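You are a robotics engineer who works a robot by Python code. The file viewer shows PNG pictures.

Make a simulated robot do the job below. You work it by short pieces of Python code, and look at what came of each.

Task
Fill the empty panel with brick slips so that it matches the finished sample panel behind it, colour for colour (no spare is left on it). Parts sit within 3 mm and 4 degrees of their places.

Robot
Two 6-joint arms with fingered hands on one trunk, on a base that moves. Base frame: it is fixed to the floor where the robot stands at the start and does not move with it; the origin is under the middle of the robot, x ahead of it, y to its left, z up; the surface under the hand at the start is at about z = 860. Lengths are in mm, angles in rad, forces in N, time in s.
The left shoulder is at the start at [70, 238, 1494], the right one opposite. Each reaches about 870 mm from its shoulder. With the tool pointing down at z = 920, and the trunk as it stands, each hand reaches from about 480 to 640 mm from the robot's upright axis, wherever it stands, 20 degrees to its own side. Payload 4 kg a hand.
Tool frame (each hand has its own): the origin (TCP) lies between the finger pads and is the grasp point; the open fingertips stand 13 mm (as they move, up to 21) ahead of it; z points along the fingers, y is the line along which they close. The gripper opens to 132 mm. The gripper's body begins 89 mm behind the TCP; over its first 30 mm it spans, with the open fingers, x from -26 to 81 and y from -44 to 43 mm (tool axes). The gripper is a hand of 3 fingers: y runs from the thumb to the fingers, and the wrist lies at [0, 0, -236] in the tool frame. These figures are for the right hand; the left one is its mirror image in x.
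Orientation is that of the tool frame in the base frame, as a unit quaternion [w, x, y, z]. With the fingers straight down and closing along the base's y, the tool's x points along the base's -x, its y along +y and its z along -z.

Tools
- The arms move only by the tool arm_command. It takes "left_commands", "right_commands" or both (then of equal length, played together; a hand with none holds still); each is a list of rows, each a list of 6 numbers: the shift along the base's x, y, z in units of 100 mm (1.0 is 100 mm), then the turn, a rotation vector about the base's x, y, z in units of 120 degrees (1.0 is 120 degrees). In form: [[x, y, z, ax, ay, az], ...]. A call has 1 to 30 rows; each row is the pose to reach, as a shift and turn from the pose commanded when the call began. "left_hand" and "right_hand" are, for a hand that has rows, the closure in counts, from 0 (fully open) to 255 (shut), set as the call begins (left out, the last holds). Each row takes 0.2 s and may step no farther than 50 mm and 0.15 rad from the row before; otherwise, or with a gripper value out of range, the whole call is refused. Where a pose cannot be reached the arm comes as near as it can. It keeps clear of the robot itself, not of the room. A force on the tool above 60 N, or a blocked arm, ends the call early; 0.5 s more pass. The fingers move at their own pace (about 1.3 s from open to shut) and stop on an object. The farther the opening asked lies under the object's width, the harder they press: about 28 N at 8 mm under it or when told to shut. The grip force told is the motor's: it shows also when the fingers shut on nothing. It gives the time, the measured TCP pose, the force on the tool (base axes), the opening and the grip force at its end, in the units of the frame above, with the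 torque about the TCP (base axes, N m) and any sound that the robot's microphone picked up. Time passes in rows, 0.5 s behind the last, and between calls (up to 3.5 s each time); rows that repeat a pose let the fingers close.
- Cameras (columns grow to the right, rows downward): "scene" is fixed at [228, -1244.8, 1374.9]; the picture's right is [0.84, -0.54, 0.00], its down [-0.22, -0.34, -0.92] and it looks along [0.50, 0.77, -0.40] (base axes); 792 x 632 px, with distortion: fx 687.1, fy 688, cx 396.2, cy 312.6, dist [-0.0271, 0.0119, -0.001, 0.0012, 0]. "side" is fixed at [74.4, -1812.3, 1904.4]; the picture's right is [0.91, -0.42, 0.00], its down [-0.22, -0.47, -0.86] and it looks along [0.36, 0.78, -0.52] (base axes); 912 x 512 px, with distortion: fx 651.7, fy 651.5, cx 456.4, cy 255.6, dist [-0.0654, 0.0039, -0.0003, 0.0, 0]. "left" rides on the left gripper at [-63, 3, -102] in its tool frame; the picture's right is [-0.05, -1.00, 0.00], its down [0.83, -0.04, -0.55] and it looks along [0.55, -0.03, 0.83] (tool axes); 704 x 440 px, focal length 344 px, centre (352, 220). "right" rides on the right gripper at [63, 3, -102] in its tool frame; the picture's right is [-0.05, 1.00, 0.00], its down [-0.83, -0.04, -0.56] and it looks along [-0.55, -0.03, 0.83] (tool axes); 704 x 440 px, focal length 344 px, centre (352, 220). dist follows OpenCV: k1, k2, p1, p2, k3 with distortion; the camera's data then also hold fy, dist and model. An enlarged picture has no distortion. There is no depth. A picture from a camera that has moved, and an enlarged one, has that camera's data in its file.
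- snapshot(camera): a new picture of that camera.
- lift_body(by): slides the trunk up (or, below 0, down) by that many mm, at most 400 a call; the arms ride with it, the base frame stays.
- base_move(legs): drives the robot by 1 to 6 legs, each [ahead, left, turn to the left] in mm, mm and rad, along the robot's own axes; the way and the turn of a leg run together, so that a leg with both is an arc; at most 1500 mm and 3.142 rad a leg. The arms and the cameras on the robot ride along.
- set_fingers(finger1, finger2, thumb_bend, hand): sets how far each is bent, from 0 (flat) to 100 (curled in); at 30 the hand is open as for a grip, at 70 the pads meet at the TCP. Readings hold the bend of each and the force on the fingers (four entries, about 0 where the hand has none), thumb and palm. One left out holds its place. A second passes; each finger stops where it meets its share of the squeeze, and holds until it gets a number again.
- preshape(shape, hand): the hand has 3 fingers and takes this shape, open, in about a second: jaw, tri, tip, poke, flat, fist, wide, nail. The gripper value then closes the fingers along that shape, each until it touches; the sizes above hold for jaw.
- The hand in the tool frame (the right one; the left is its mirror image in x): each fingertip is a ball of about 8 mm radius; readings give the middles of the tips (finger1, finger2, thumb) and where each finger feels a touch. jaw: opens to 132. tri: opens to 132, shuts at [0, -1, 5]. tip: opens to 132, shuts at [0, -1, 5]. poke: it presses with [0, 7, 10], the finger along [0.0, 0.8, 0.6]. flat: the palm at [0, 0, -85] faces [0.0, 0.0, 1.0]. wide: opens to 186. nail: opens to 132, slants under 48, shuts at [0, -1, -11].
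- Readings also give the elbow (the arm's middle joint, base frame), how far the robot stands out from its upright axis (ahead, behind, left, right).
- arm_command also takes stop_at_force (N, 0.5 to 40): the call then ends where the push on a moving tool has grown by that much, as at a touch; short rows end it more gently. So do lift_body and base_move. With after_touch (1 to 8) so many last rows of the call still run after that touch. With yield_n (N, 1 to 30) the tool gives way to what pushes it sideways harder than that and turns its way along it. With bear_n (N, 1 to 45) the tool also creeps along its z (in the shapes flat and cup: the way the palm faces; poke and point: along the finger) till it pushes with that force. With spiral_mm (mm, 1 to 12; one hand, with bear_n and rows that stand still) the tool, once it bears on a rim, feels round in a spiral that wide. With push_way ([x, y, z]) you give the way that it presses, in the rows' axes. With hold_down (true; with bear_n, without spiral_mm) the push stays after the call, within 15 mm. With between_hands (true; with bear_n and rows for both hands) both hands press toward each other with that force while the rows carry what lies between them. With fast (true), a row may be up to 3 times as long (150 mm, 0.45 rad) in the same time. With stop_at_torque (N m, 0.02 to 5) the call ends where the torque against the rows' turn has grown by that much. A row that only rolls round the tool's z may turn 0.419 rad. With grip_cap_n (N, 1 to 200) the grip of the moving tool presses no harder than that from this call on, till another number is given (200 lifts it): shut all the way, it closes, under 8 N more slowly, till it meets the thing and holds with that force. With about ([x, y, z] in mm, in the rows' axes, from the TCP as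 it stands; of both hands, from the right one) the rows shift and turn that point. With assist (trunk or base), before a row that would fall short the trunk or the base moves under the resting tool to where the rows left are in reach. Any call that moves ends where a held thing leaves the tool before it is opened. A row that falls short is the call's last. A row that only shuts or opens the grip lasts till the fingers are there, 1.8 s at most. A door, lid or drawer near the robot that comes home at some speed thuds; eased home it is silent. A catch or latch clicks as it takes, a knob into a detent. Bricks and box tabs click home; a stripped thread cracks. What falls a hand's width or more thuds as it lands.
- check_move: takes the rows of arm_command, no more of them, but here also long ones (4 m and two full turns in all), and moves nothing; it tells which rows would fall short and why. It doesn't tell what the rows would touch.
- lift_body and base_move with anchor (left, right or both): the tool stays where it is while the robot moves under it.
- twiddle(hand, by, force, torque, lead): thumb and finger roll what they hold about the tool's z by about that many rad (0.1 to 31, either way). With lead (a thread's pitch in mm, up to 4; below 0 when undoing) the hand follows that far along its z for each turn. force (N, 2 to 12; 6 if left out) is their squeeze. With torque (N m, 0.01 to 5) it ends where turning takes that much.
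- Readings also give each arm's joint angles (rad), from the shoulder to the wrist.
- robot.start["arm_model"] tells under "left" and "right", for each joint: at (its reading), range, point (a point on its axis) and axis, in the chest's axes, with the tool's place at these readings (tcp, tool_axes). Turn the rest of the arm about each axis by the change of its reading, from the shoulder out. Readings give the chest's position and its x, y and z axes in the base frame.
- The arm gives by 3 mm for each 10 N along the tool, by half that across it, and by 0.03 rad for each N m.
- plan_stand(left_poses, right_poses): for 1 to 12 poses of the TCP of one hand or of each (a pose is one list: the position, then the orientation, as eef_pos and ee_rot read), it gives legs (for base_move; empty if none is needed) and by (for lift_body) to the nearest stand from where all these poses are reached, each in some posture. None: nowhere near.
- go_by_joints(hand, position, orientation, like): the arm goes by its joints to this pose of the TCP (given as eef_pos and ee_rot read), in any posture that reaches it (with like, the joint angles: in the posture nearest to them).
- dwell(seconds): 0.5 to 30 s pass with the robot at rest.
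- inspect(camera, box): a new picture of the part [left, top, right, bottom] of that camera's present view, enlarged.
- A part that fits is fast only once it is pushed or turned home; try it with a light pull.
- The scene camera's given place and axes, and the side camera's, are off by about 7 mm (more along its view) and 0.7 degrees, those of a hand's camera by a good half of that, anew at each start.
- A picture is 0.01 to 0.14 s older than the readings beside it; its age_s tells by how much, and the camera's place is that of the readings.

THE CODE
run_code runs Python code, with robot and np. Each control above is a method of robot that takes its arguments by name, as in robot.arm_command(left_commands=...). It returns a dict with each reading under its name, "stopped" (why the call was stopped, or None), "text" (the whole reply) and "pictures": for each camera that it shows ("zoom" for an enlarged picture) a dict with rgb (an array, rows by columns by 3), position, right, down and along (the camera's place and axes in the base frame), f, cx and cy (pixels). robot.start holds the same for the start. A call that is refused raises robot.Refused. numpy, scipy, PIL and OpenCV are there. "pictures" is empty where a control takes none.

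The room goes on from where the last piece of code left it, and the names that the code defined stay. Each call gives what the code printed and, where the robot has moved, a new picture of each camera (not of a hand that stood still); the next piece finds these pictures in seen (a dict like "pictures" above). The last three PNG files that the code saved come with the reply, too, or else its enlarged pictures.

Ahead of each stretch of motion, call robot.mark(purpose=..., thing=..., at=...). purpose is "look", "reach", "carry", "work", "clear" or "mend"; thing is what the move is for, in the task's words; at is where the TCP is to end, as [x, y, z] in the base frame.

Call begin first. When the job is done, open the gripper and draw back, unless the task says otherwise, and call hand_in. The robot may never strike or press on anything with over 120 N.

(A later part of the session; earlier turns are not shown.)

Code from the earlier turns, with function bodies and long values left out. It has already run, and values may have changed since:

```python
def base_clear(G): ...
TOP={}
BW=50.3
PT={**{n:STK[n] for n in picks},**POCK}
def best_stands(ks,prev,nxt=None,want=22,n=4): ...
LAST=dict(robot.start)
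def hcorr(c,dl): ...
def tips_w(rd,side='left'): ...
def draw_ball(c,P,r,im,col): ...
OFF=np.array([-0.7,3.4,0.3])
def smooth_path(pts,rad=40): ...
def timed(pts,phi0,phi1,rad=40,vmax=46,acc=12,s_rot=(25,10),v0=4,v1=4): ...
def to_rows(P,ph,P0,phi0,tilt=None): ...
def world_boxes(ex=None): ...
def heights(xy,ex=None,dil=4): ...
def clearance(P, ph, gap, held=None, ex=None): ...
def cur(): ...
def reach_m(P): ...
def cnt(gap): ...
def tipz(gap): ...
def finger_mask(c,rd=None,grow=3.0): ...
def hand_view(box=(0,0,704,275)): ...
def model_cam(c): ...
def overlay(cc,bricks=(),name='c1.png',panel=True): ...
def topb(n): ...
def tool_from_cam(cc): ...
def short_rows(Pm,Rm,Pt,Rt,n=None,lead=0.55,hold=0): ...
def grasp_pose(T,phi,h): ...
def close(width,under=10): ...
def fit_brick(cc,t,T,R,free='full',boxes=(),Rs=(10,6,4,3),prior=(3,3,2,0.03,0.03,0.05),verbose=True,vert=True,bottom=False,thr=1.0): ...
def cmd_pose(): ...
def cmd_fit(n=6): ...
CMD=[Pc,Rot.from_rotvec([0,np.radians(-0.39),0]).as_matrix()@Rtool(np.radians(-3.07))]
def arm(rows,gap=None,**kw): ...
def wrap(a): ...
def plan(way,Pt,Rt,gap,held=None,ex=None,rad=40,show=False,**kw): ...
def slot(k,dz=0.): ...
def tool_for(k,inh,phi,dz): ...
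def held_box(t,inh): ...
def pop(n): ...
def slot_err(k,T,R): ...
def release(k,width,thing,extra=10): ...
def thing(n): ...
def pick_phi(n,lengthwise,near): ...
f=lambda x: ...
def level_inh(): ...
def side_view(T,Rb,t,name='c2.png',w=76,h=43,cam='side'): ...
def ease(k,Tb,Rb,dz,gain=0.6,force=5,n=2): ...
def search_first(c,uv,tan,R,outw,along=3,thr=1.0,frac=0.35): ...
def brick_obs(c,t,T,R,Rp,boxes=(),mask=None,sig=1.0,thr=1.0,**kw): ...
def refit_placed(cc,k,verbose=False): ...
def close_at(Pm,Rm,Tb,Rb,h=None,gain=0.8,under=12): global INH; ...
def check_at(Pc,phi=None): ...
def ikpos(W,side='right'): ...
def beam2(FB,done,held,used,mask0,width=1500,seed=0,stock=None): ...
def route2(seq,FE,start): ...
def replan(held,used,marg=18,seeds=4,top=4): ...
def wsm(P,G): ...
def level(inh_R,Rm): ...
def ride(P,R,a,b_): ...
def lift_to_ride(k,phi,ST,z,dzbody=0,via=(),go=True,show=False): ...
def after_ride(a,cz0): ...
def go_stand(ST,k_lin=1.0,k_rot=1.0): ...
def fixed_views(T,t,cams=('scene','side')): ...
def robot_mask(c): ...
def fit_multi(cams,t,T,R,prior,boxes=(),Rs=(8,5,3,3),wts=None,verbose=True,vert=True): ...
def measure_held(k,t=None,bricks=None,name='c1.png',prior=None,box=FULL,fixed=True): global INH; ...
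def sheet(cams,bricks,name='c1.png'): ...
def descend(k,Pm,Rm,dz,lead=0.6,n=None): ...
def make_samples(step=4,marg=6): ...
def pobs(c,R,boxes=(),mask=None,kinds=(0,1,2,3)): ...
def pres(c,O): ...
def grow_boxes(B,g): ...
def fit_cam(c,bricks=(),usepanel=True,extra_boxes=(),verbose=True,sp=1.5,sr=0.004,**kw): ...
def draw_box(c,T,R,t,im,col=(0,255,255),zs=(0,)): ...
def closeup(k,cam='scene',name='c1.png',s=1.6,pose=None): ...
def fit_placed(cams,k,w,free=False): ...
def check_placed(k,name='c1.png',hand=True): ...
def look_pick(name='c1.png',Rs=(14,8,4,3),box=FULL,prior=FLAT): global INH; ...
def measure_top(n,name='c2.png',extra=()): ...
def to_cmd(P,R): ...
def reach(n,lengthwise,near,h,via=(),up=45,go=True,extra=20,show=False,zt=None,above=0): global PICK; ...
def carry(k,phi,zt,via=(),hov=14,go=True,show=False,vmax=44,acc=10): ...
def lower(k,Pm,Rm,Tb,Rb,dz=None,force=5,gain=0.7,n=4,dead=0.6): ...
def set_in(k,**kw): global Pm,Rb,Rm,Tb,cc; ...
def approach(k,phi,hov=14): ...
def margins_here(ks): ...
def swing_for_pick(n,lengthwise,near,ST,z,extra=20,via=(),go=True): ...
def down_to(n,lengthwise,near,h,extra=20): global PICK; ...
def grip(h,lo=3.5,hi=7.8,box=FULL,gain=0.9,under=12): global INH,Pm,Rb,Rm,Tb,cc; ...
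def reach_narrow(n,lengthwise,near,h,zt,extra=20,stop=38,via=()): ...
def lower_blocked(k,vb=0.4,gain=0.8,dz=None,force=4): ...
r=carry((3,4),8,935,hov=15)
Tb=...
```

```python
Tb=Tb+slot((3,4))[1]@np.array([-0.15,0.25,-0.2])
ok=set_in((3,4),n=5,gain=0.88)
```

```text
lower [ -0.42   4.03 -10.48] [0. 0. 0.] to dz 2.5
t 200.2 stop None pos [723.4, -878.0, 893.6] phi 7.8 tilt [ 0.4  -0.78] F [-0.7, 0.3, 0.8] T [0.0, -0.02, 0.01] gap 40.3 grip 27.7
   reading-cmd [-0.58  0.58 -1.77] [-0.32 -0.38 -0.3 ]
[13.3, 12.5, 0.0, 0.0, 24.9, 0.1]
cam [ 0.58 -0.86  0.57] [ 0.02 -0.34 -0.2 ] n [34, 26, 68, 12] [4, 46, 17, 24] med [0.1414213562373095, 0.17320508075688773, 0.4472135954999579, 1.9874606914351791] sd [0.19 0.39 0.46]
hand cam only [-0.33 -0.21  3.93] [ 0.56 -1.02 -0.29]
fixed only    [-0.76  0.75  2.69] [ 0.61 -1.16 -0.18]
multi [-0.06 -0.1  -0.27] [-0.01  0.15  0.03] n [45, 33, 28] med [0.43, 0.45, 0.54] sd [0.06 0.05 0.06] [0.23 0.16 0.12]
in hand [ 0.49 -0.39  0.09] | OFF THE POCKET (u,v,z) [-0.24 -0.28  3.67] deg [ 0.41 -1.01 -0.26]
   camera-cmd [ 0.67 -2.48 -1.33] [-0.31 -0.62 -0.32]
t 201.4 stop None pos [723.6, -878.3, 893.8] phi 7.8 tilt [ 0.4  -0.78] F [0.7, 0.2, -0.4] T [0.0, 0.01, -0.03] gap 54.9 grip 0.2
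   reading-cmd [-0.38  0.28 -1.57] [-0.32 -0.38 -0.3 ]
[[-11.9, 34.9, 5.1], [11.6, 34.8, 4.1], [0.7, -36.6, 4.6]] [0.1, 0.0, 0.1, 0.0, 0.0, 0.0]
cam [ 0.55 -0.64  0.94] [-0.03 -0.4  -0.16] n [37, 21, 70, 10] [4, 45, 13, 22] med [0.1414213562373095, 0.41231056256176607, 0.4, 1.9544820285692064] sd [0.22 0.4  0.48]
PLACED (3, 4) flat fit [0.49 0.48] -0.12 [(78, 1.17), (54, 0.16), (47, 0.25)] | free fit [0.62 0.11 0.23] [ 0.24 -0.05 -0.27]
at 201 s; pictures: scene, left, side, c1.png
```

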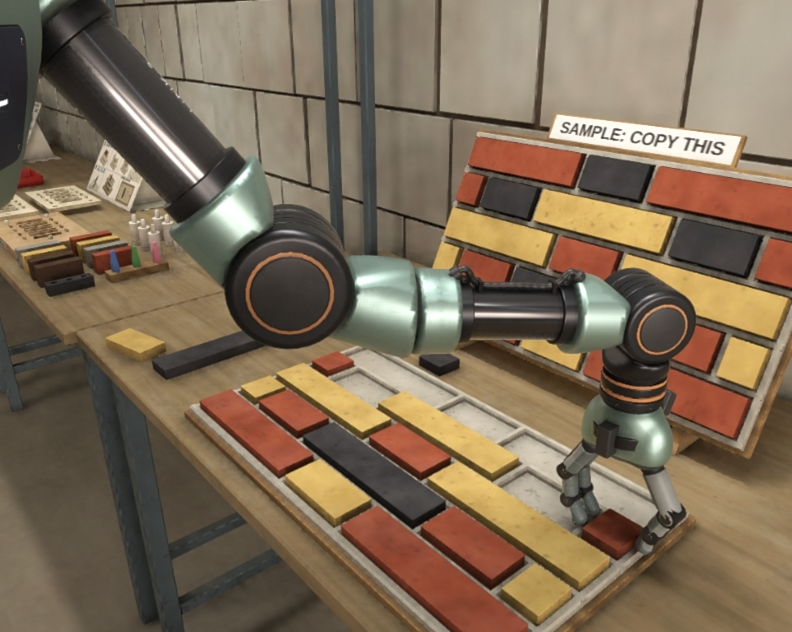

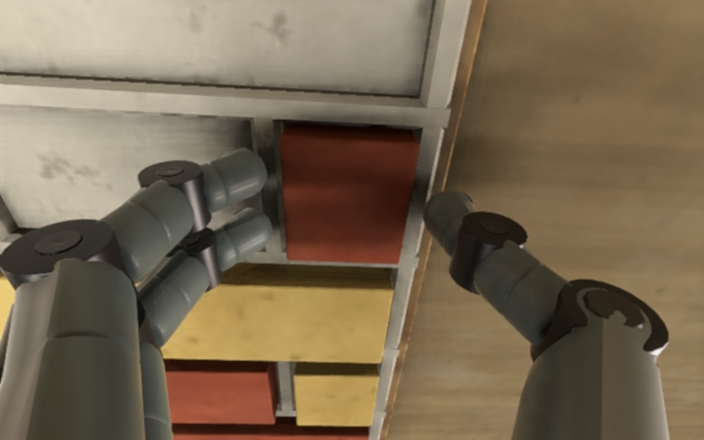

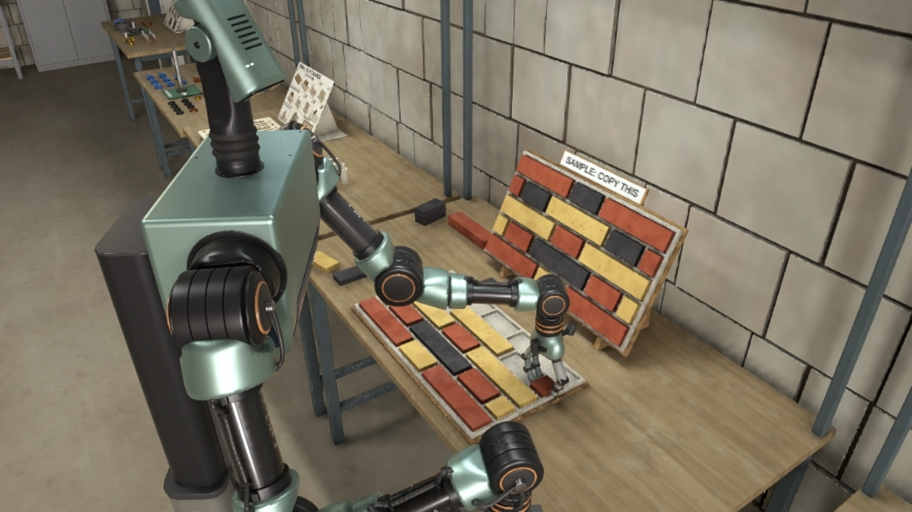

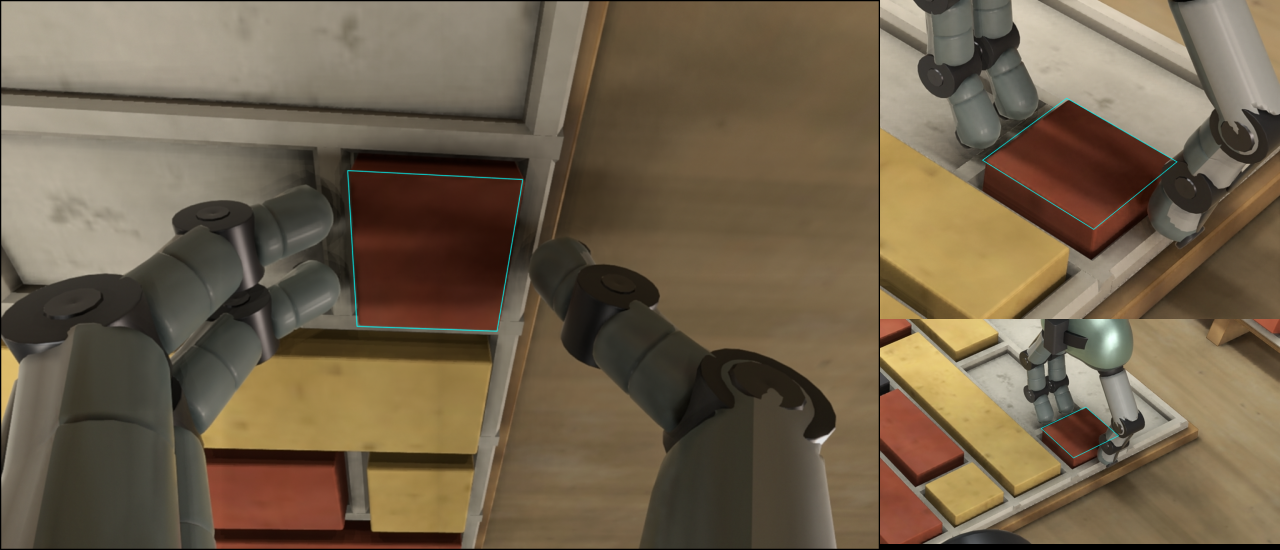

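```python
T_old=TOP['Mk'].copy(); measure_top('Mk'); print(T_old,TOP['Mk'])
T_old=TOP['Lr2'].copy(); measure_top('Lr2',name='c1.png'); print(T_old,TOP['Lr2'])
here=np.array(LAST['robot x, y, heading'])
print('A'); ST=best_stands(['Mk',(4,1),'Lr2',(4,0),(3,1)],here,np.array([230,-510,np.radians(-44)]),want=25)
print('B'); best_stands([(4,2),'Lr2'],ST,ST,want=25)
print('C'); best_stands([(4,2),'Mk'],ST,ST,want=25)
print('D'); best_stands([(3,3),'Mk'],ST,ST,want=25)
print('E'); best_stands([(3,3),(4,2)],ST,ST,want=25)
c=replan(None,(2,0),marg=14)
```

```text
multi [-0.03  0.01 -0.  ] [ 0.   -0.   -0.01] n [0, 129] med [None, 0.17] sd [0.11 0.13 0.02] [0.01 0.01 0.21]
Mk moved by [-0.18 -0.03  0.  ] 0.12
[831.67  20.3  913.41   0.37] [831.49  20.27 913.41   0.37]
multi [0. 0. 0.] [ 0. -0. -0.] n [0, 179] med [None, 0.2] sd [0.07 0.15 0.02] [0.01 0.01 0.07]
Lr2 moved by [0.18 0.32 0.  ] -0.09
[ 907.04 -145.57  895.95    1.7 ] [ 907.22 -145.25  895.95    1.69]
A
(200, -400, -38) margin 20.0 travel 747.0 clear [163.] [24, 27, 19, 93, 42]
(210, -420, -38) margin 18.0 travel 708.0 clear [156.] [17, 21, 25, 99, 49]
(200, -390, -38) margin 20.0 travel 767.0 clear [162.] [23, 20, 23, 86, 35]
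(200, -410, -38) margin 18.0 travel 728.0 clear [164.] [21, 30, 18, 100, 48]
B
(240, -510, -44) margin 20.0 travel 318.0 clear [131.] [22, 20]
(240, -520, -44) margin 19.0 travel 337.0 clear [132.] [29, 19]
(240, -520, -41) margin 17.0 travel 295.0 clear [136.] [16, 20]
(240, -500, -44) margin 15.0 travel 299.0 clear [129.] [15, 19]
C
(230, -510, -35) margin -31.0 travel 270.0 clear [152.] [-31, -28]
(240, -510, -35) margin -32.0 travel 276.0 clear [142.] [-31, -29]
(220, -510, -35) margin -34.0 travel 265.0 clear [162.] [-34, -30]
(230, -480, -38) margin -39.0 travel 171.0 clear [144.] [-37, -38]
D
(210, -490, -38) margin -40.0 travel 181.0 clear [165.] [-39, -40]
(200, -490, -38) margin -41.0 travel 180.0 clear [175.] [-34, -40]
(190, -480, -38) margin -42.0 travel 161.0 clear [184.] [-41, -33]
(180, -480, -38) margin -42.0 travel 165.0 clear [194.] [-41, -39]
E
(220, -500, -50) margin 26.0 travel 372.0 clear [142.] [26, 26]
(230, -480, -53) margin 30.0 travel 380.0 clear [126.] [31, 29]
(230, -460, -56) margin 27.0 travel 385.0 clear [120.] [49, 26]
(210, -510, -50) margin 28.0 travel 388.0 clear [153.] [36, 27]
4 935 | Mk (41) Lr2 (40) Mk (31) Lr2 | (42) | Mk | (33) 
     [(210, -420, -38), (250, -490, -44), (250, -480, -32), (210, -480, -47)]
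5 1041 | Mk (41) Lr2 (40) Lr2 | (42) | Mk | (33) | Mk (31) 
     [(210, -420, -38), (250, -490, -44), (220, -440, -35), (230, -450, -50), (230, -450, -35)]
5 1041 | Mk (41) Lr2 | (42) | Mk | (33) | Lr2 (40) Mk (31) 
     [(210, -420, -38), (250, -490, -44), (220, -440, -35), (230, -450, -50), (230, -450, -35)]
at 201 s; pictures: c2.png, c1.png
```

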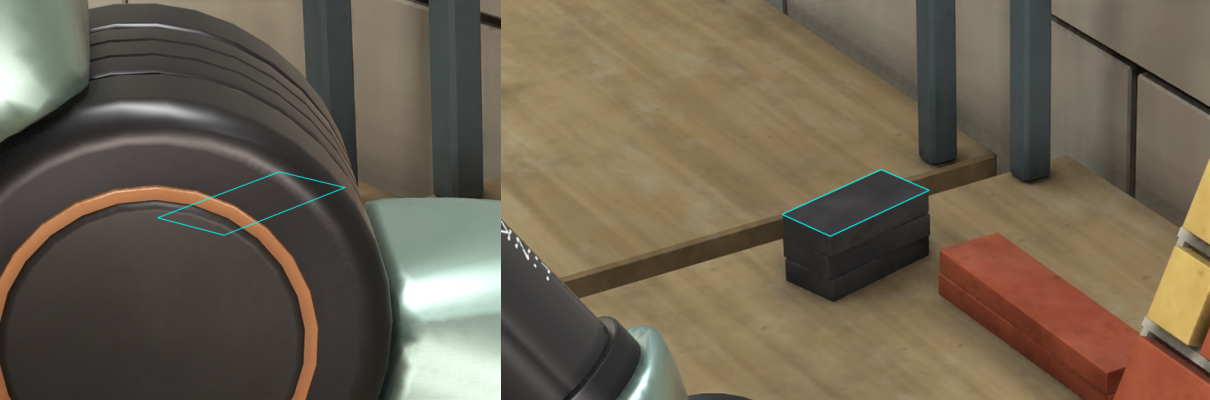

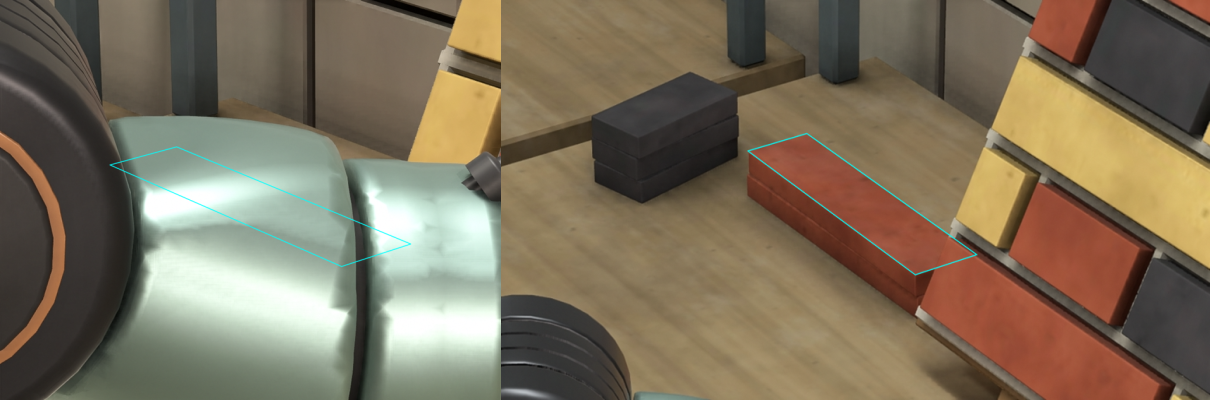

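```python
ST=np.array([205,-407,np.radians(-38)])
print({str(k):int(wsm(PT[k]+OFF,ST)[0]) for k in ['Mk',(4,1),'Lr2',(4,0),(3,1)]})
path=np.array([here+(ST-here)*s for s in np.linspace(0,1,8)]); print(base_clear(path).round(0))
swing_for_pick('Mk',True,-69,ST,955,go=False)
```

```text
{'Mk': 20, '(4, 1)': 24, 'Lr2': 24, '(4, 0)': 96, '(3, 1)': 44}
[339. 313. 287. 262. 236. 210. 185. 159.]
to [ 590.19 -286.43  955.  ] -53.0
18 rows; clear [13, 33, 49, 48, 52, 52, 52, 52, 52, 52, 52, 52, 52, 52, 52, 62, 82, 82] reach min 0.0 r max 594.0 | every row is in reach
at 201 s; pictures: scene, side
```

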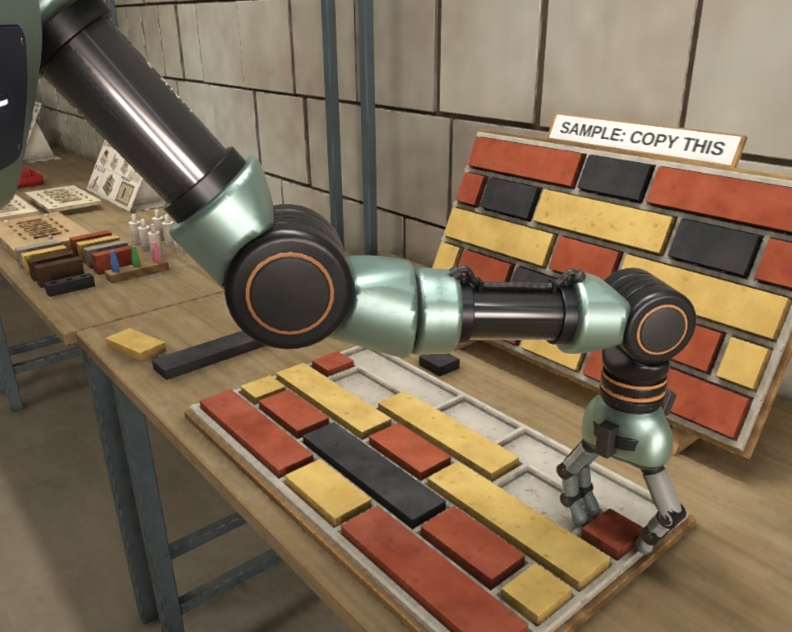

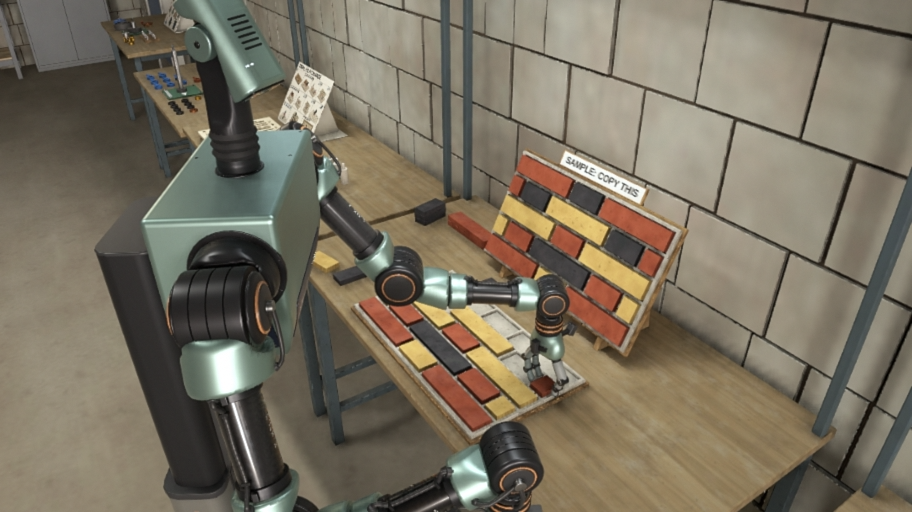

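```python
for z in (955,945,938):
    Pt,Rt=grasp_pose(TOP['Mk'],pick_phi('Mk',True,-69),5); Pf=to_cmd(Pt,Rt); Pt=Pf.copy(); Pt[2]=z; Pt,Rt=ride(Pt,Rt,ST,here)
    rows,ok=plan([np.r_[CMD[0][:2],z]],Pt,Rt,120.5,rad=[((z-CMD[0][2])*0.7,110)],v0=5,v1=4,s_rot=(22,0),show=(z==945))
```

```text
18 rows; clear [13, 33, 49, 48, 52, 52, 52, 52, 52, 52, 52, 52, 52, 52, 52, 62, 82, 82] reach min 0.0 r max 594.0 | every row is in reach
[[ 723.98 -878.58  905.82    8.1    13.22    0.2   593.77]
 [ 722.99 -874.19  922.84    7.76   30.24    0.19  582.69]
 [ 718.58 -854.68  935.28    6.37   42.68    0.21  566.51]
 [ 711.04 -821.3   942.46    3.87   39.87    0.25  547.08]
 [ 701.4  -778.65  944.95    0.1    42.36    0.3   528.03]
 [ 691.6  -735.27  945.     -4.34   42.41    0.29  513.12]
 [ 681.8  -691.89  945.     -9.26   42.41    0.31  501.74]
 [ 672.   -648.52  945.    -14.52   42.41    0.36  494.11]
 [ 662.2  -605.14  945.    -19.99   42.41    0.44  490.42]
 [ 652.4  -561.76  945.    -25.51   42.41    0.54  490.74]
 [ 642.6  -518.38  945.    -30.96   42.41    0.37  495.07]
 [ 632.79 -475.01  945.    -36.19   42.41    0.23  503.31]
 [ 622.99 -431.63  945.    -41.07   42.41    0.13  515.27]
 [ 613.19 -388.25  945.    -45.45   42.41    0.07  530.7 ]
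 [ 603.87 -346.98  945.    -49.03   42.41    0.04  548.34]
 [ 596.83 -315.86  945.    -51.28   52.4     0.05  563.37]
 [ 592.27 -295.68  945.    -52.5    72.4     0.05  573.86]
 [ 590.19 -286.43  945.    -52.99   72.4     0.06  578.85]]
18 rows; clear [13, 30, 43, 40, 42, 42, 42, 42, 42, 42, 42, 42, 42, 42, 42, 52, 72, 72] reach min 0.04 r max 594.0 | every row is in reach
18 rows; clear [13, 28, 38, 34, 35, 35, 35, 35, 35, 35, 35, 35, 35, 35, 35, 45, 65, 65] reach min 0.07 r max 594.0 | every row is in reach
at 201 s; pictures: scene, side
```

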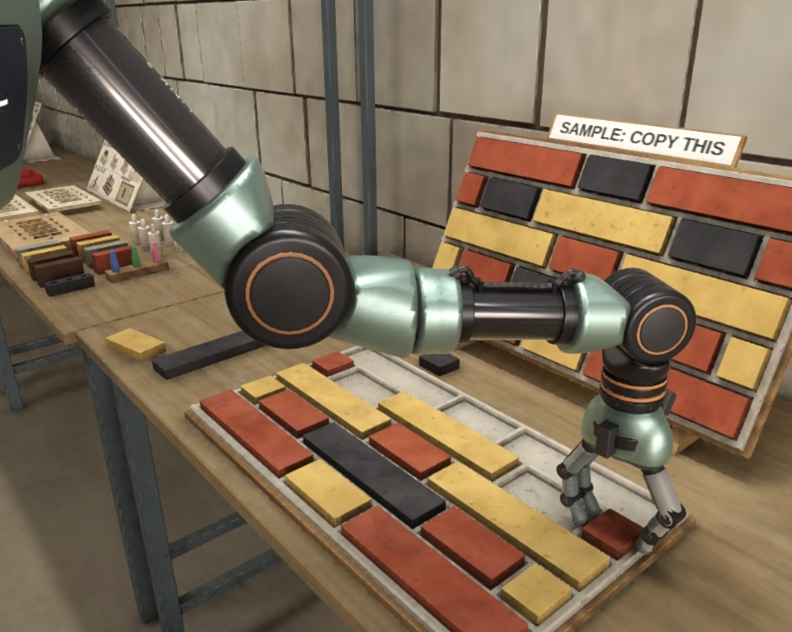

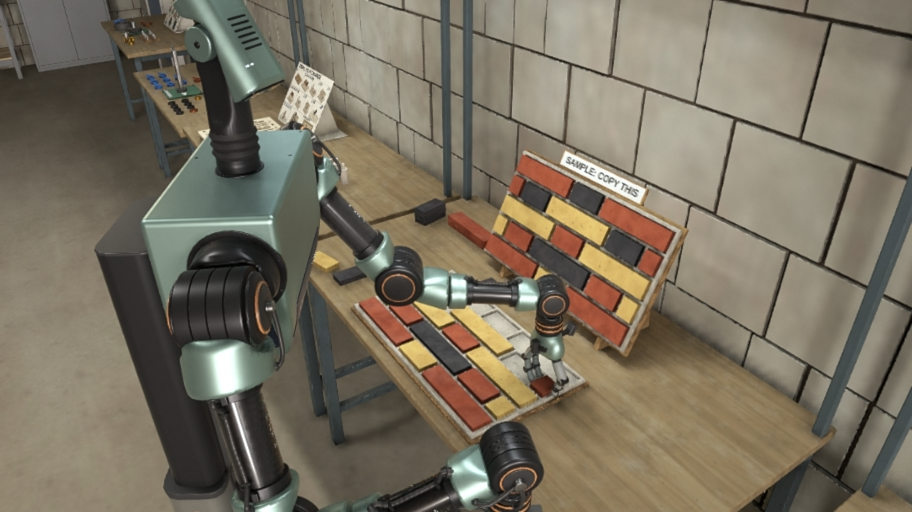

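```python
r=swing_for_pick('Mk',True,-69,ST,945)
if r is not None and r['stopped'] is None:
    r=go_stand(ST,k_lin=1.005,k_rot=1.0); margins_here(['Mk',(4,1),'Lr2',(4,0),(3,1)])
    if r['stopped'] is None:
        r=down_to('Mk',True,-69,5.5)
        if r is not None and r['stopped'] is None: cc,Pm,Rm,Tb,Rb=look_pick()
```

```text
to [ 590.19 -286.43  945.  ] -53.0
18 rows; clear [13, 30, 43, 40, 42, 42, 42, 42, 42, 42, 42, 42, 42, 42, 42, 52, 72, 72] reach min 0.04 r max 594.0 | every row is in reach
t 206.1 stop None pos [592.7, -284.8, 945.9] phi -53.08 tilt [-0.26 -0.51] F [0.1, -0.1, 0.5] T [-0.04, -0.03, -0.02] gap 121.3 grip 0.1
   reading-cmd [2.51 1.63 0.9 ] [-0.51  0.26 -0.09]
stand 202.8 -414.9 -37.99 stop None
asked [ 96.98 466.62 -15.94] got [ 94.3  456.4  -15.93]
t 209.5 stop None pos [829.5, 20.6, 944.9] phi -68.97 tilt [-0.29 -0.22] F [0.1, -0.1, 0.1] T [0.02, 0.0, -0.02] gap 121.3 grip 0.0
cmd [829.95  20.38 944.92] (rode) [826.5   15.32 945.  ] reading-cmd [-0.45  0.22 -0.02] [-0.22  0.29 -0.05]
{'Mk': 19, '(4, 1)': 27, 'Lr2': 20, '(4, 0)': 103, '(3, 1)': 51}
down [ -1.15   2.7  -31.71]
clear [69. 61. 52. 44. 41.]
t 210.8 stop None pos [827.7, 21.8, 913.7] phi -68.97 tilt [-0.35 -0.31] F [0.3, 0.4, 0.1] T [0.01, 0.04, 0.0] gap 121.3 grip 0.1
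   reading-cmd [-1.1  -1.28  0.49] [-0.31  0.35 -0.04]
slip vs model [-2.96 -2.96  1.03] n 100 | in tool [-0.1  -1.49 -0.48] yaw 0.27 depth of the pinch 4.8
at 211 s; pictures: scene, right, left, side, c1.png
```

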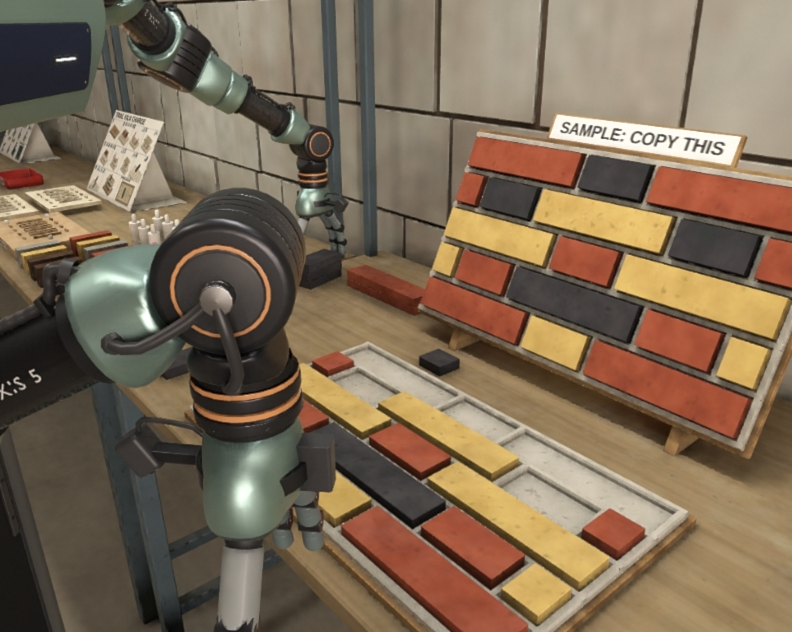

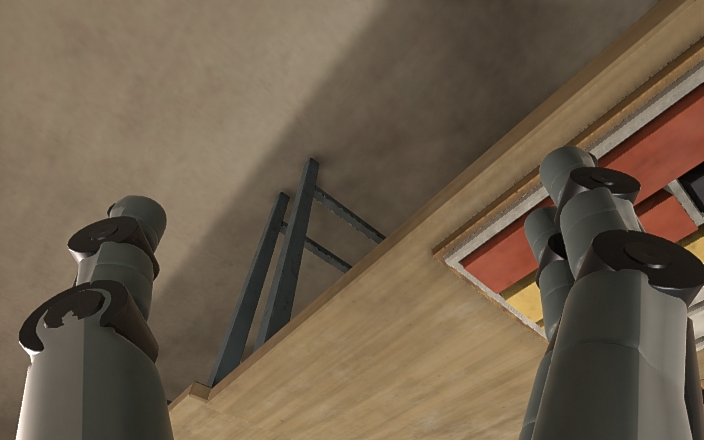

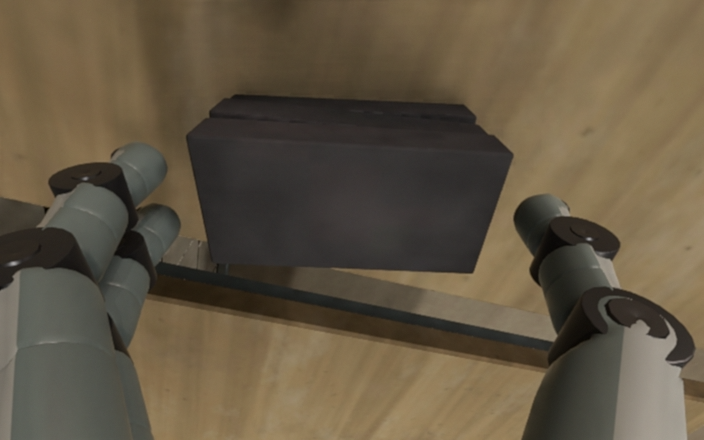

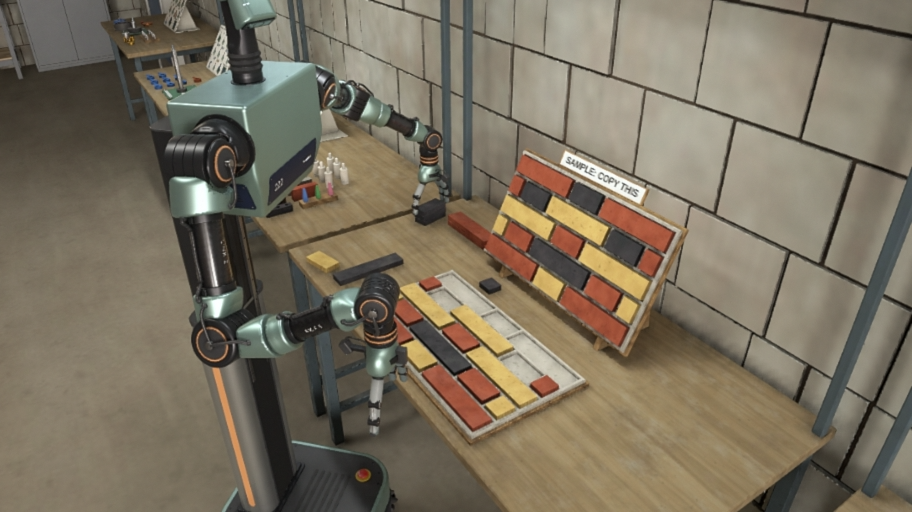

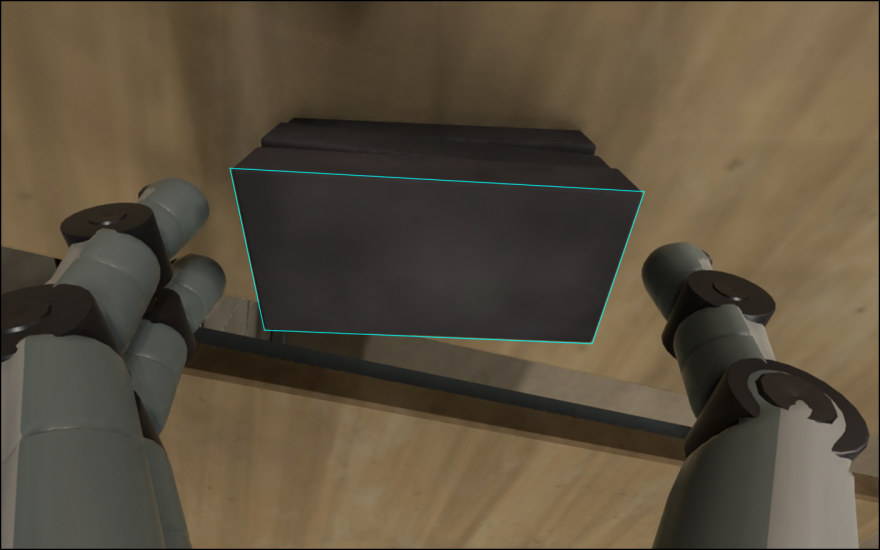

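```python
grip(5.5)
carry((4,1),8,940,via=[(735,-260,940)],hov=15,go=False,show=True)
```

```text
close, shift [-0.97 -0.47  0.01] 0.0
t 211.8 stop None pos [827.3, 20.4, 913.8] phi -68.97 tilt [-0.45 -0.25] F [1.0, 0.3, 0.7] T [-0.06, 0.11, -0.01] gap 98.5 grip 27.9
   reading-cmd [-0.53 -2.21  0.58] [-0.25  0.45 -0.04]
[[-11.8, 55.2, 5.6], [12.5, 54.4, 6.3], [0.3, -56.9, 5.2]] [6.5, 6.6, 0.0, 0.0, 12.5, 0.1]
slip vs model [-4.48 -2.86  1.5 ] n 72 | in tool [ 0.15 -1.41 -1.1 ] yaw 0.2 depth of the pinch 5.4
to [ 751.63 -622.31  904.89] phi 7.9 tilt [ 0.09 -0.43]
[[ 827.83   22.61  919.7   -68.93    6.09    0.16  595.45]
 [ 826.81   19.5   930.6   -68.93   16.99    0.12  587.78]
 [ 821.94    4.69  936.09  -68.23   22.48    0.08  574.4 ]
 [ 813.96  -19.61  939.04  -66.35   25.43    0.04  555.84]
 [ 803.07  -52.76  940.    -63.28   26.39    0.    533.1 ]
 [ 790.07  -92.36  940.    -58.92   62.8    -0.01  508.37]
 [ 777.08 -132.34  940.    -53.88   62.8     0.02  485.87]
 [ 765.7  -172.81  940.    -48.33   62.8     0.09  467.23]
 [ 756.4  -213.81  940.    -42.39   62.8     0.22  453.3 ]
 [ 749.31 -255.24  940.    -36.21   62.8     0.41  444.64]
 [ 744.38 -296.99  940.    -29.91   42.8     0.5   441.52]
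 [ 741.64 -338.94  940.    -23.62   42.8     0.39  444.09]
 [ 741.07 -380.97  940.    -17.48   42.8     0.31  452.22]
 [ 742.48 -422.99  940.    -11.61   42.8     0.26  465.46]
 [ 744.41 -464.99  940.     -6.14   42.8     0.25  482.38]
 [ 746.34 -506.98  940.     -1.22   42.8     0.22  502.25]
 [ 748.24 -548.44  939.97    3.     42.77    0.14  524.46]
 [ 749.81 -582.66  938.15    5.9    40.95    0.09  545.42]
 [ 750.94 -607.28  933.22    7.65   36.02    0.08  563.14]
 [ 751.56 -620.62  924.56    7.93   27.36    0.07  576.02]
 [ 751.63 -622.31  911.37    7.93   14.17    0.08  583.95]
 [ 751.63 -622.31  904.89    7.93    7.69    0.08  587.4 ]]
22 rows; clear [6, 17, 22, 25, 26, 63, 63, 63, 63, 63, 43, 43, 43, 43, 43, 43, 43, 41, 36, 27, 14, 8] reach min -0.01 r max 595.0 | left hand would fall short: row 6 (row 6: the arm can't take that pose from this posture; short by 21.0 mm and 0.035 rad; another posture of the arm reaches the last pose; with assist the robot looks for a place from which the rows are in reach)
at 212 s; pictures: scene, left, side, c2.png
```

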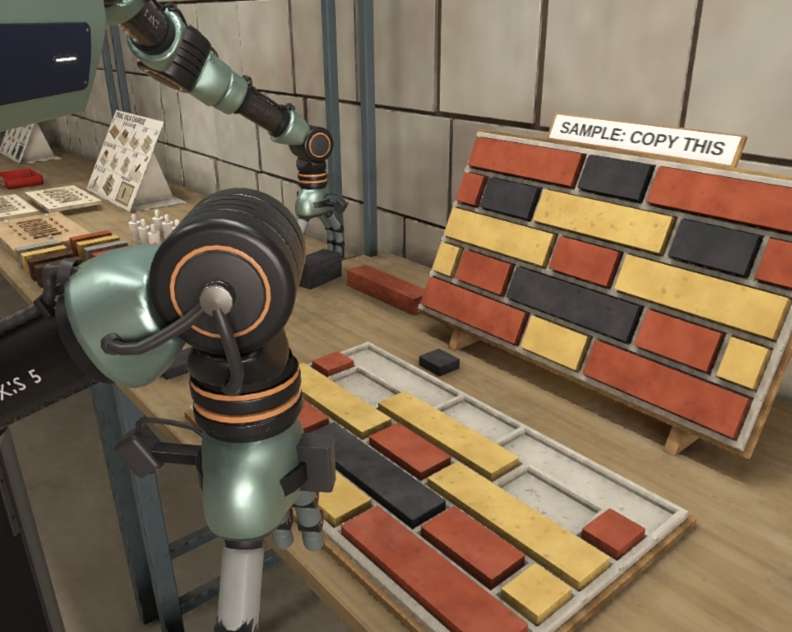

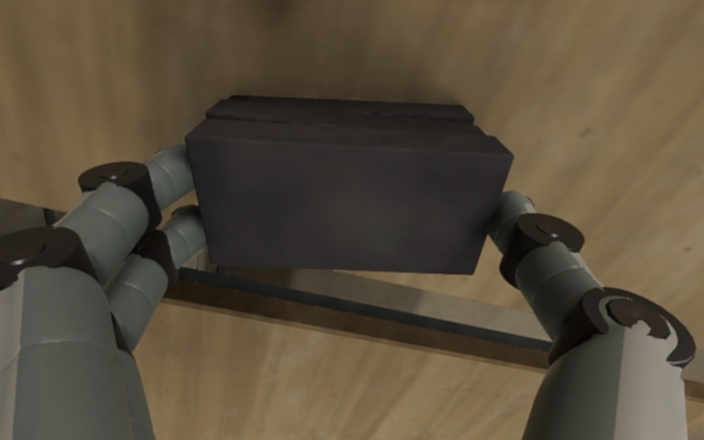

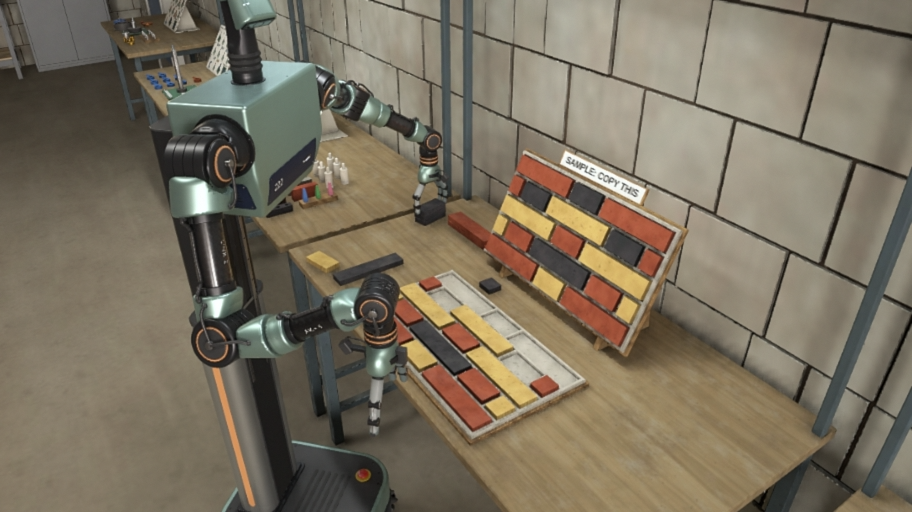

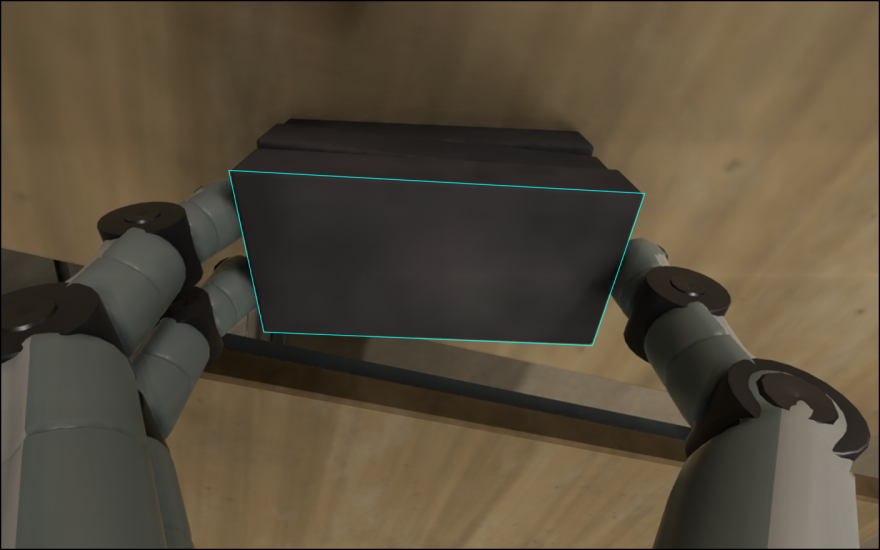

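```python
carry((4,1),8,932,via=[(820,-100,930),(765,-290,928)],hov=15,go=False,show=True)
```

```text
to [ 751.63 -622.31  904.89] phi 7.9 tilt [ 0.09 -0.43]
[[ 827.83   22.61  919.91  -68.93    6.29    0.16  595.35]
 [ 827.35   15.18  927.48  -68.83   13.87    0.13  587.61]
 [ 826.13   -4.03  930.36  -67.54   16.75    0.11  576.22]
 [ 824.28  -32.93  931.07  -65.24   16.91    0.1   561.79]
 [ 820.52  -71.17  930.5   -61.58   16.35    0.11  544.26]
 [ 813.09 -113.34  929.94  -56.79   20.39    0.14  524.91]
 [ 803.4  -155.04  929.44  -51.39   52.24    0.2   506.71]
 [ 792.12 -196.36  928.99  -45.52   51.79    0.29  490.35]
 [ 781.78 -237.91  928.7   -39.32   51.5     0.43  477.91]
 [ 773.91 -280.    928.65  -32.92   31.45    0.55  470.88]
 [ 767.98 -322.41  928.78  -26.47   31.58    0.45  469.1 ]
 [ 763.62 -365.01  929.05  -20.11   31.85    0.37  472.37]
 [ 760.56 -407.73  929.44  -13.98   32.24    0.32  480.38]
 [ 758.54 -450.51  929.93   -8.21   32.73    0.3   492.72]
 [ 756.82 -493.3   930.45   -2.95   33.25    0.27  508.57]
 [ 755.1  -536.04  930.96    1.66   33.76    0.17  527.42]
 [ 753.61 -573.18  930.64    5.03   33.44    0.11  546.39]
 [ 752.5  -600.72  927.98    7.1    30.77    0.09  562.89]
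 [ 751.81 -617.93  922.38    7.93   25.18    0.08  575.66]
 [ 751.63 -622.31  911.58    7.93   14.38    0.08  583.84]
 [ 751.63 -622.31  904.89    7.93    7.69    0.08  587.4 ]]
21 rows; clear [6, 14, 17, 17, 16, 20, 52, 52, 52, 31, 32, 32, 32, 33, 33, 34, 33, 31, 25, 14, 8] reach min 0.08 r max 595.0 | every row is in reach
at 212 s; pictures: scene, side
```

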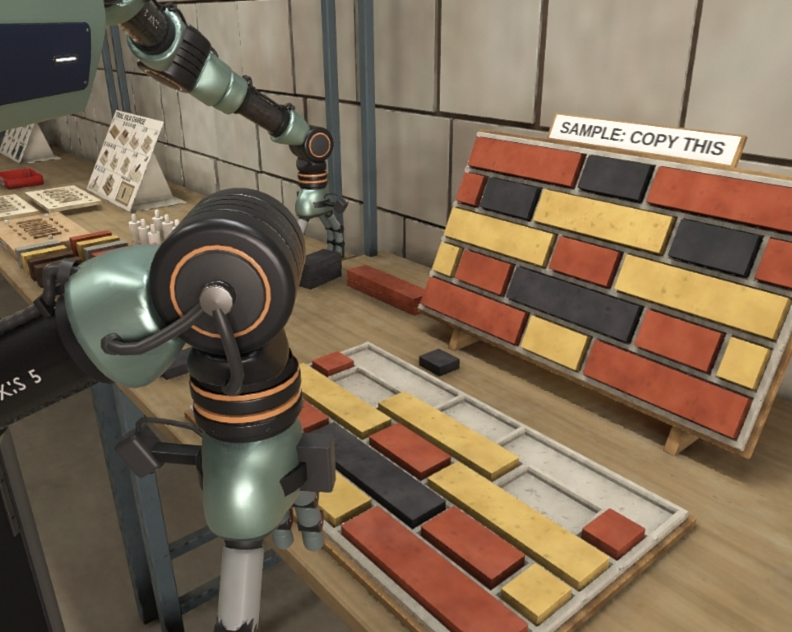

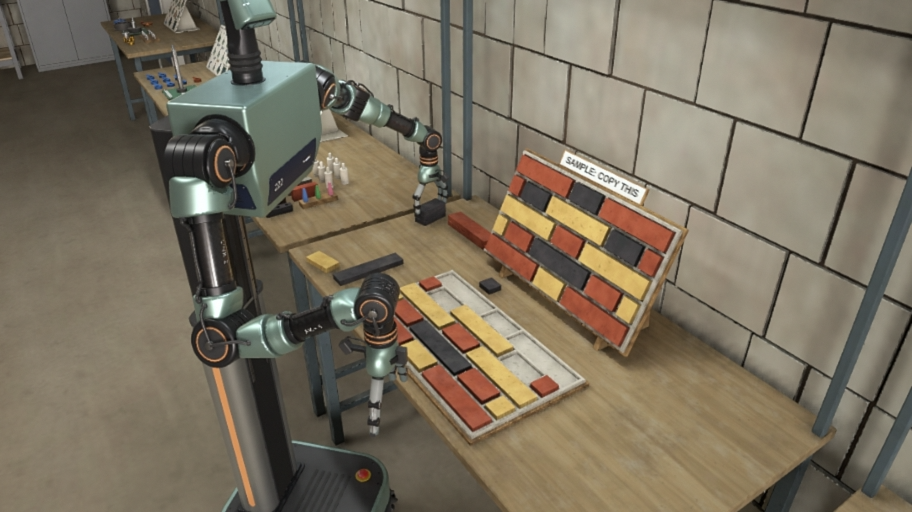

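```python
r=carry((4,1),8,932,via=[(820,-100,930),(765,-290,928)],hov=15)
if r is not None and r['stopped'] is None: cc,Pm,Rm,Tb,Rb=measure_held((4,1))
```

```text
to [ 751.63 -622.31  904.89] phi 7.9 tilt [ 0.09 -0.43]
21 rows; clear [6, 14, 17, 17, 16, 20, 52, 52, 52, 31, 32, 32, 32, 33, 33, 34, 33, 31, 25, 14, 8] reach min 0.08 r max 595.0 | every row is in reach
t 217.1 stop None pos [750.4, -622.4, 904.7] phi 8.03 tilt [ 0.38 -0.55] F [-0.5, 0.0, -0.9] T [0.01, -0.02, 0.0] gap 93.0 grip 15.4
   reading-cmd [-1.23 -0.09 -0.19] [-0.12 -0.29  0.09]
[6.1, 7.0, 0.0, 0.1, 13.4, 0.0]
cam [ 0.65  0.26 -1.98] [-0.04 -0.04  0.03] n [70, 14, 62, 25] [34, 35, 55, 13, 20, 1] med [0.2, 0.1414213562373095, 0.17320508075688773, 0.5196152422706632] sd [0.14 0.25 0.33]
hand cam only [ 3.74 -1.3  14.17] [ 0.35 -0.31  0.11]
fixed only    [ 3.81 -0.73 14.7 ] [ 0.43 -0.34 -0.15]
multi [0.5  0.04 0.56] [ 0.11 -0.04 -0.13] n [71, 59, 52] med [0.28, 0.18, 0.34] sd [0.05 0.09 0.04] [0.07 0.11 0.08]
in hand [-0.2  -2.62 -1.6 ] | OFF THE POCKET (u,v,z) [ 3.77 -0.8  14.73] deg [ 0.4  -0.21 -0.02]
   camera-cmd [-0.3  -1.46 -1.5 ] [-0.2  -0.25  0.11]
at 217 s; pictures: scene, left, side, c1.png
```

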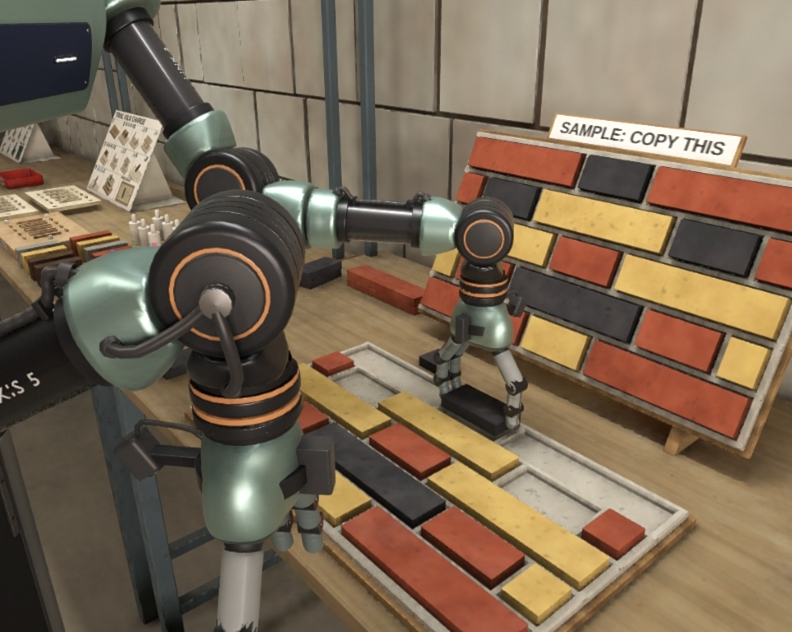

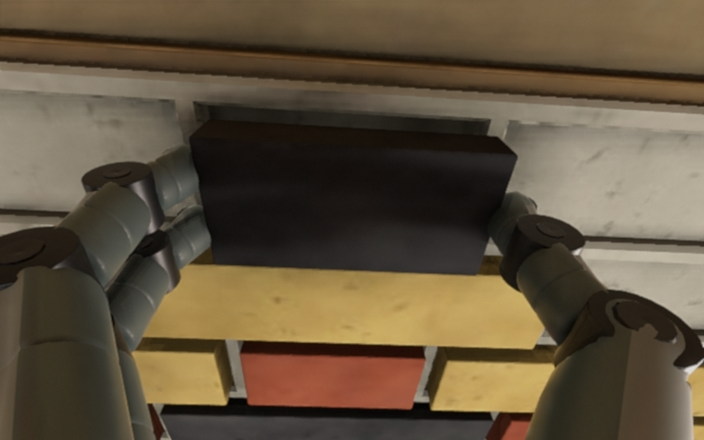

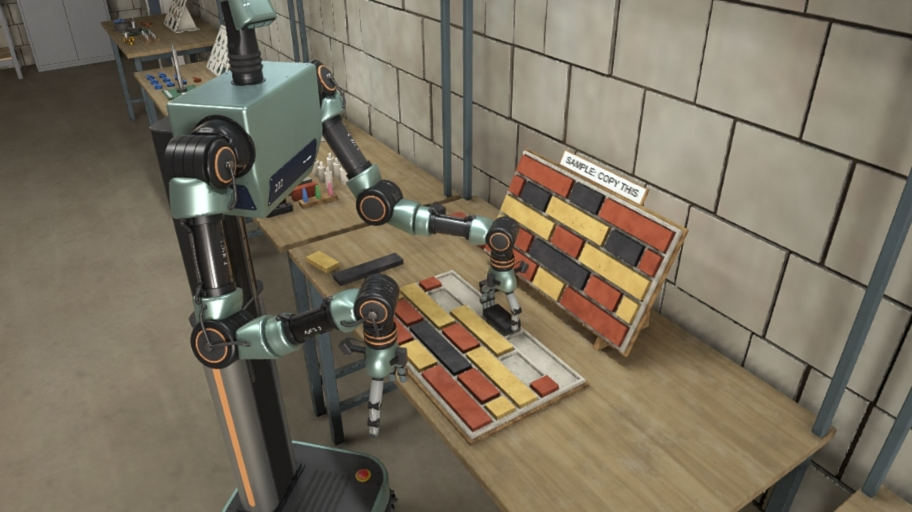

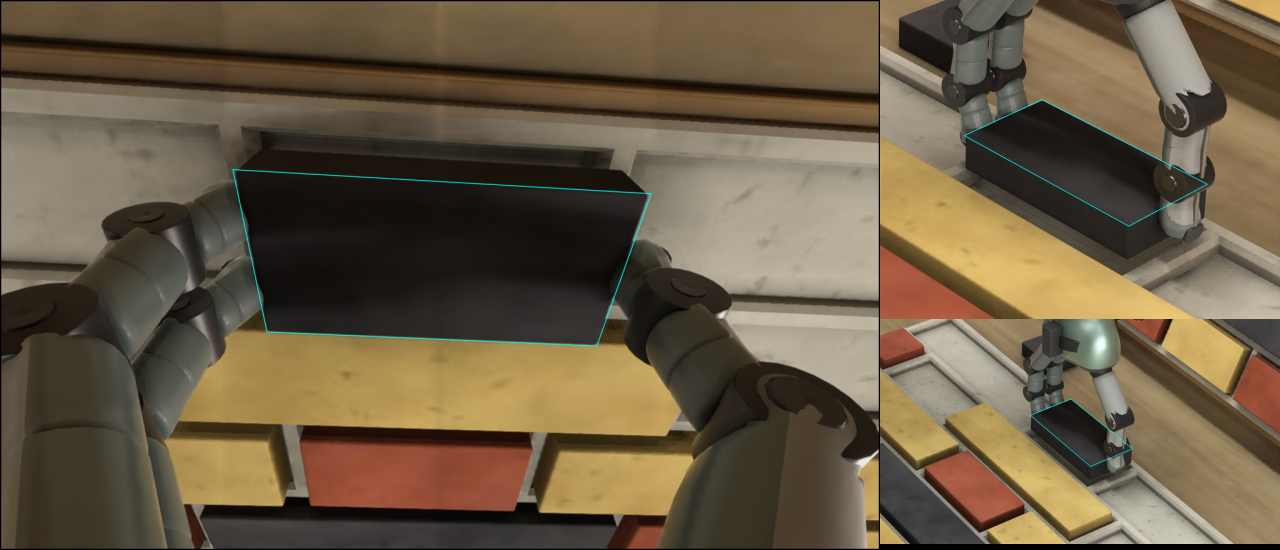

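```python
ok=set_in((4,1),n=5,gain=0.87)
```

```text
lower [  0.25   3.34 -10.83] [0. 0. 0.] to dz 3.9
t 218.4 stop None pos [751.2, -619.9, 894.3] phi 8.03 tilt [ 0.39 -0.66] F [-0.6, -0.7, -0.1] T [0.05, -0.01, -0.01] gap 93.1 grip 15.3
   reading-cmd [-0.68 -0.93  0.24] [-0.23 -0.3   0.1 ]
[7.3, 6.8, 0.0, 0.0, 13.1, 0.0]
cam [ 0.45 -0.72 -2.26] [ 0.06 -0.2   0.05] n [64, 10, 50, 36] [6, 51, 62, 13, 15] med [0.17320508075688773, 0.17320508075688773, 0.3, 1.5491933384829668] sd [0.13 0.26 0.36]
hand cam only [0.93 0.17 4.65] [ 0.23 -0.38  0.08]
fixed only    [0.57 1.26 4.43] [ 0.32 -0.4  -0.03]
multi [0.34 0.03 0.35] [ 0.09  0.04 -0.15] n [69, 57, 53] med [0.46, 0.18, 0.34] sd [0.05 0.09 0.04] [0.07 0.11 0.09]
in hand [-0.04 -2.5  -1.44] | OFF THE POCKET (u,v,z) [0.95 0.51 5.  ] deg [ 0.21 -0.28 -0.07]
   camera-cmd [ 0.55 -1.92 -0.24] [-0.18 -0.42  0.08]
t 219.7 stop None pos [751.3, -619.9, 894.3] phi 8.03 tilt [ 0.38 -0.55] F [0.2, 0.8, 1.6] T [0.02, -0.02, -0.01] gap 110.3 grip 0.1
   reading-cmd [-0.58 -0.93  0.24] [-0.12 -0.29  0.09]
[[-12.3, 61.5, 5.4], [11.6, 62.3, 6.5], [0.2, -64.5, 4.1]] [0.1, 0.0, 0.0, 0.1, 0.1, 0.0]
cam [ 0.78 -0.16 -2.83] [ 0.   -0.11  0.05] n [67, 11, 57, 46] [5, 54, 64, 9, 12] med [0.1414213562373095, 0.17320508075688773, 0.3, 1.8027756377319946] sd [0.11 0.2  0.26]
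PLACED (4, 1) flat fit [0.75 0.74] 0.0 [(105, 0.67), (57, 0.18), (67, 0.27)] | free fit [ 0.77  0.67 -0.28] [ 0.18  0.04 -0.01]
at 220 s; pictures: scene, left, side, c1.png
```

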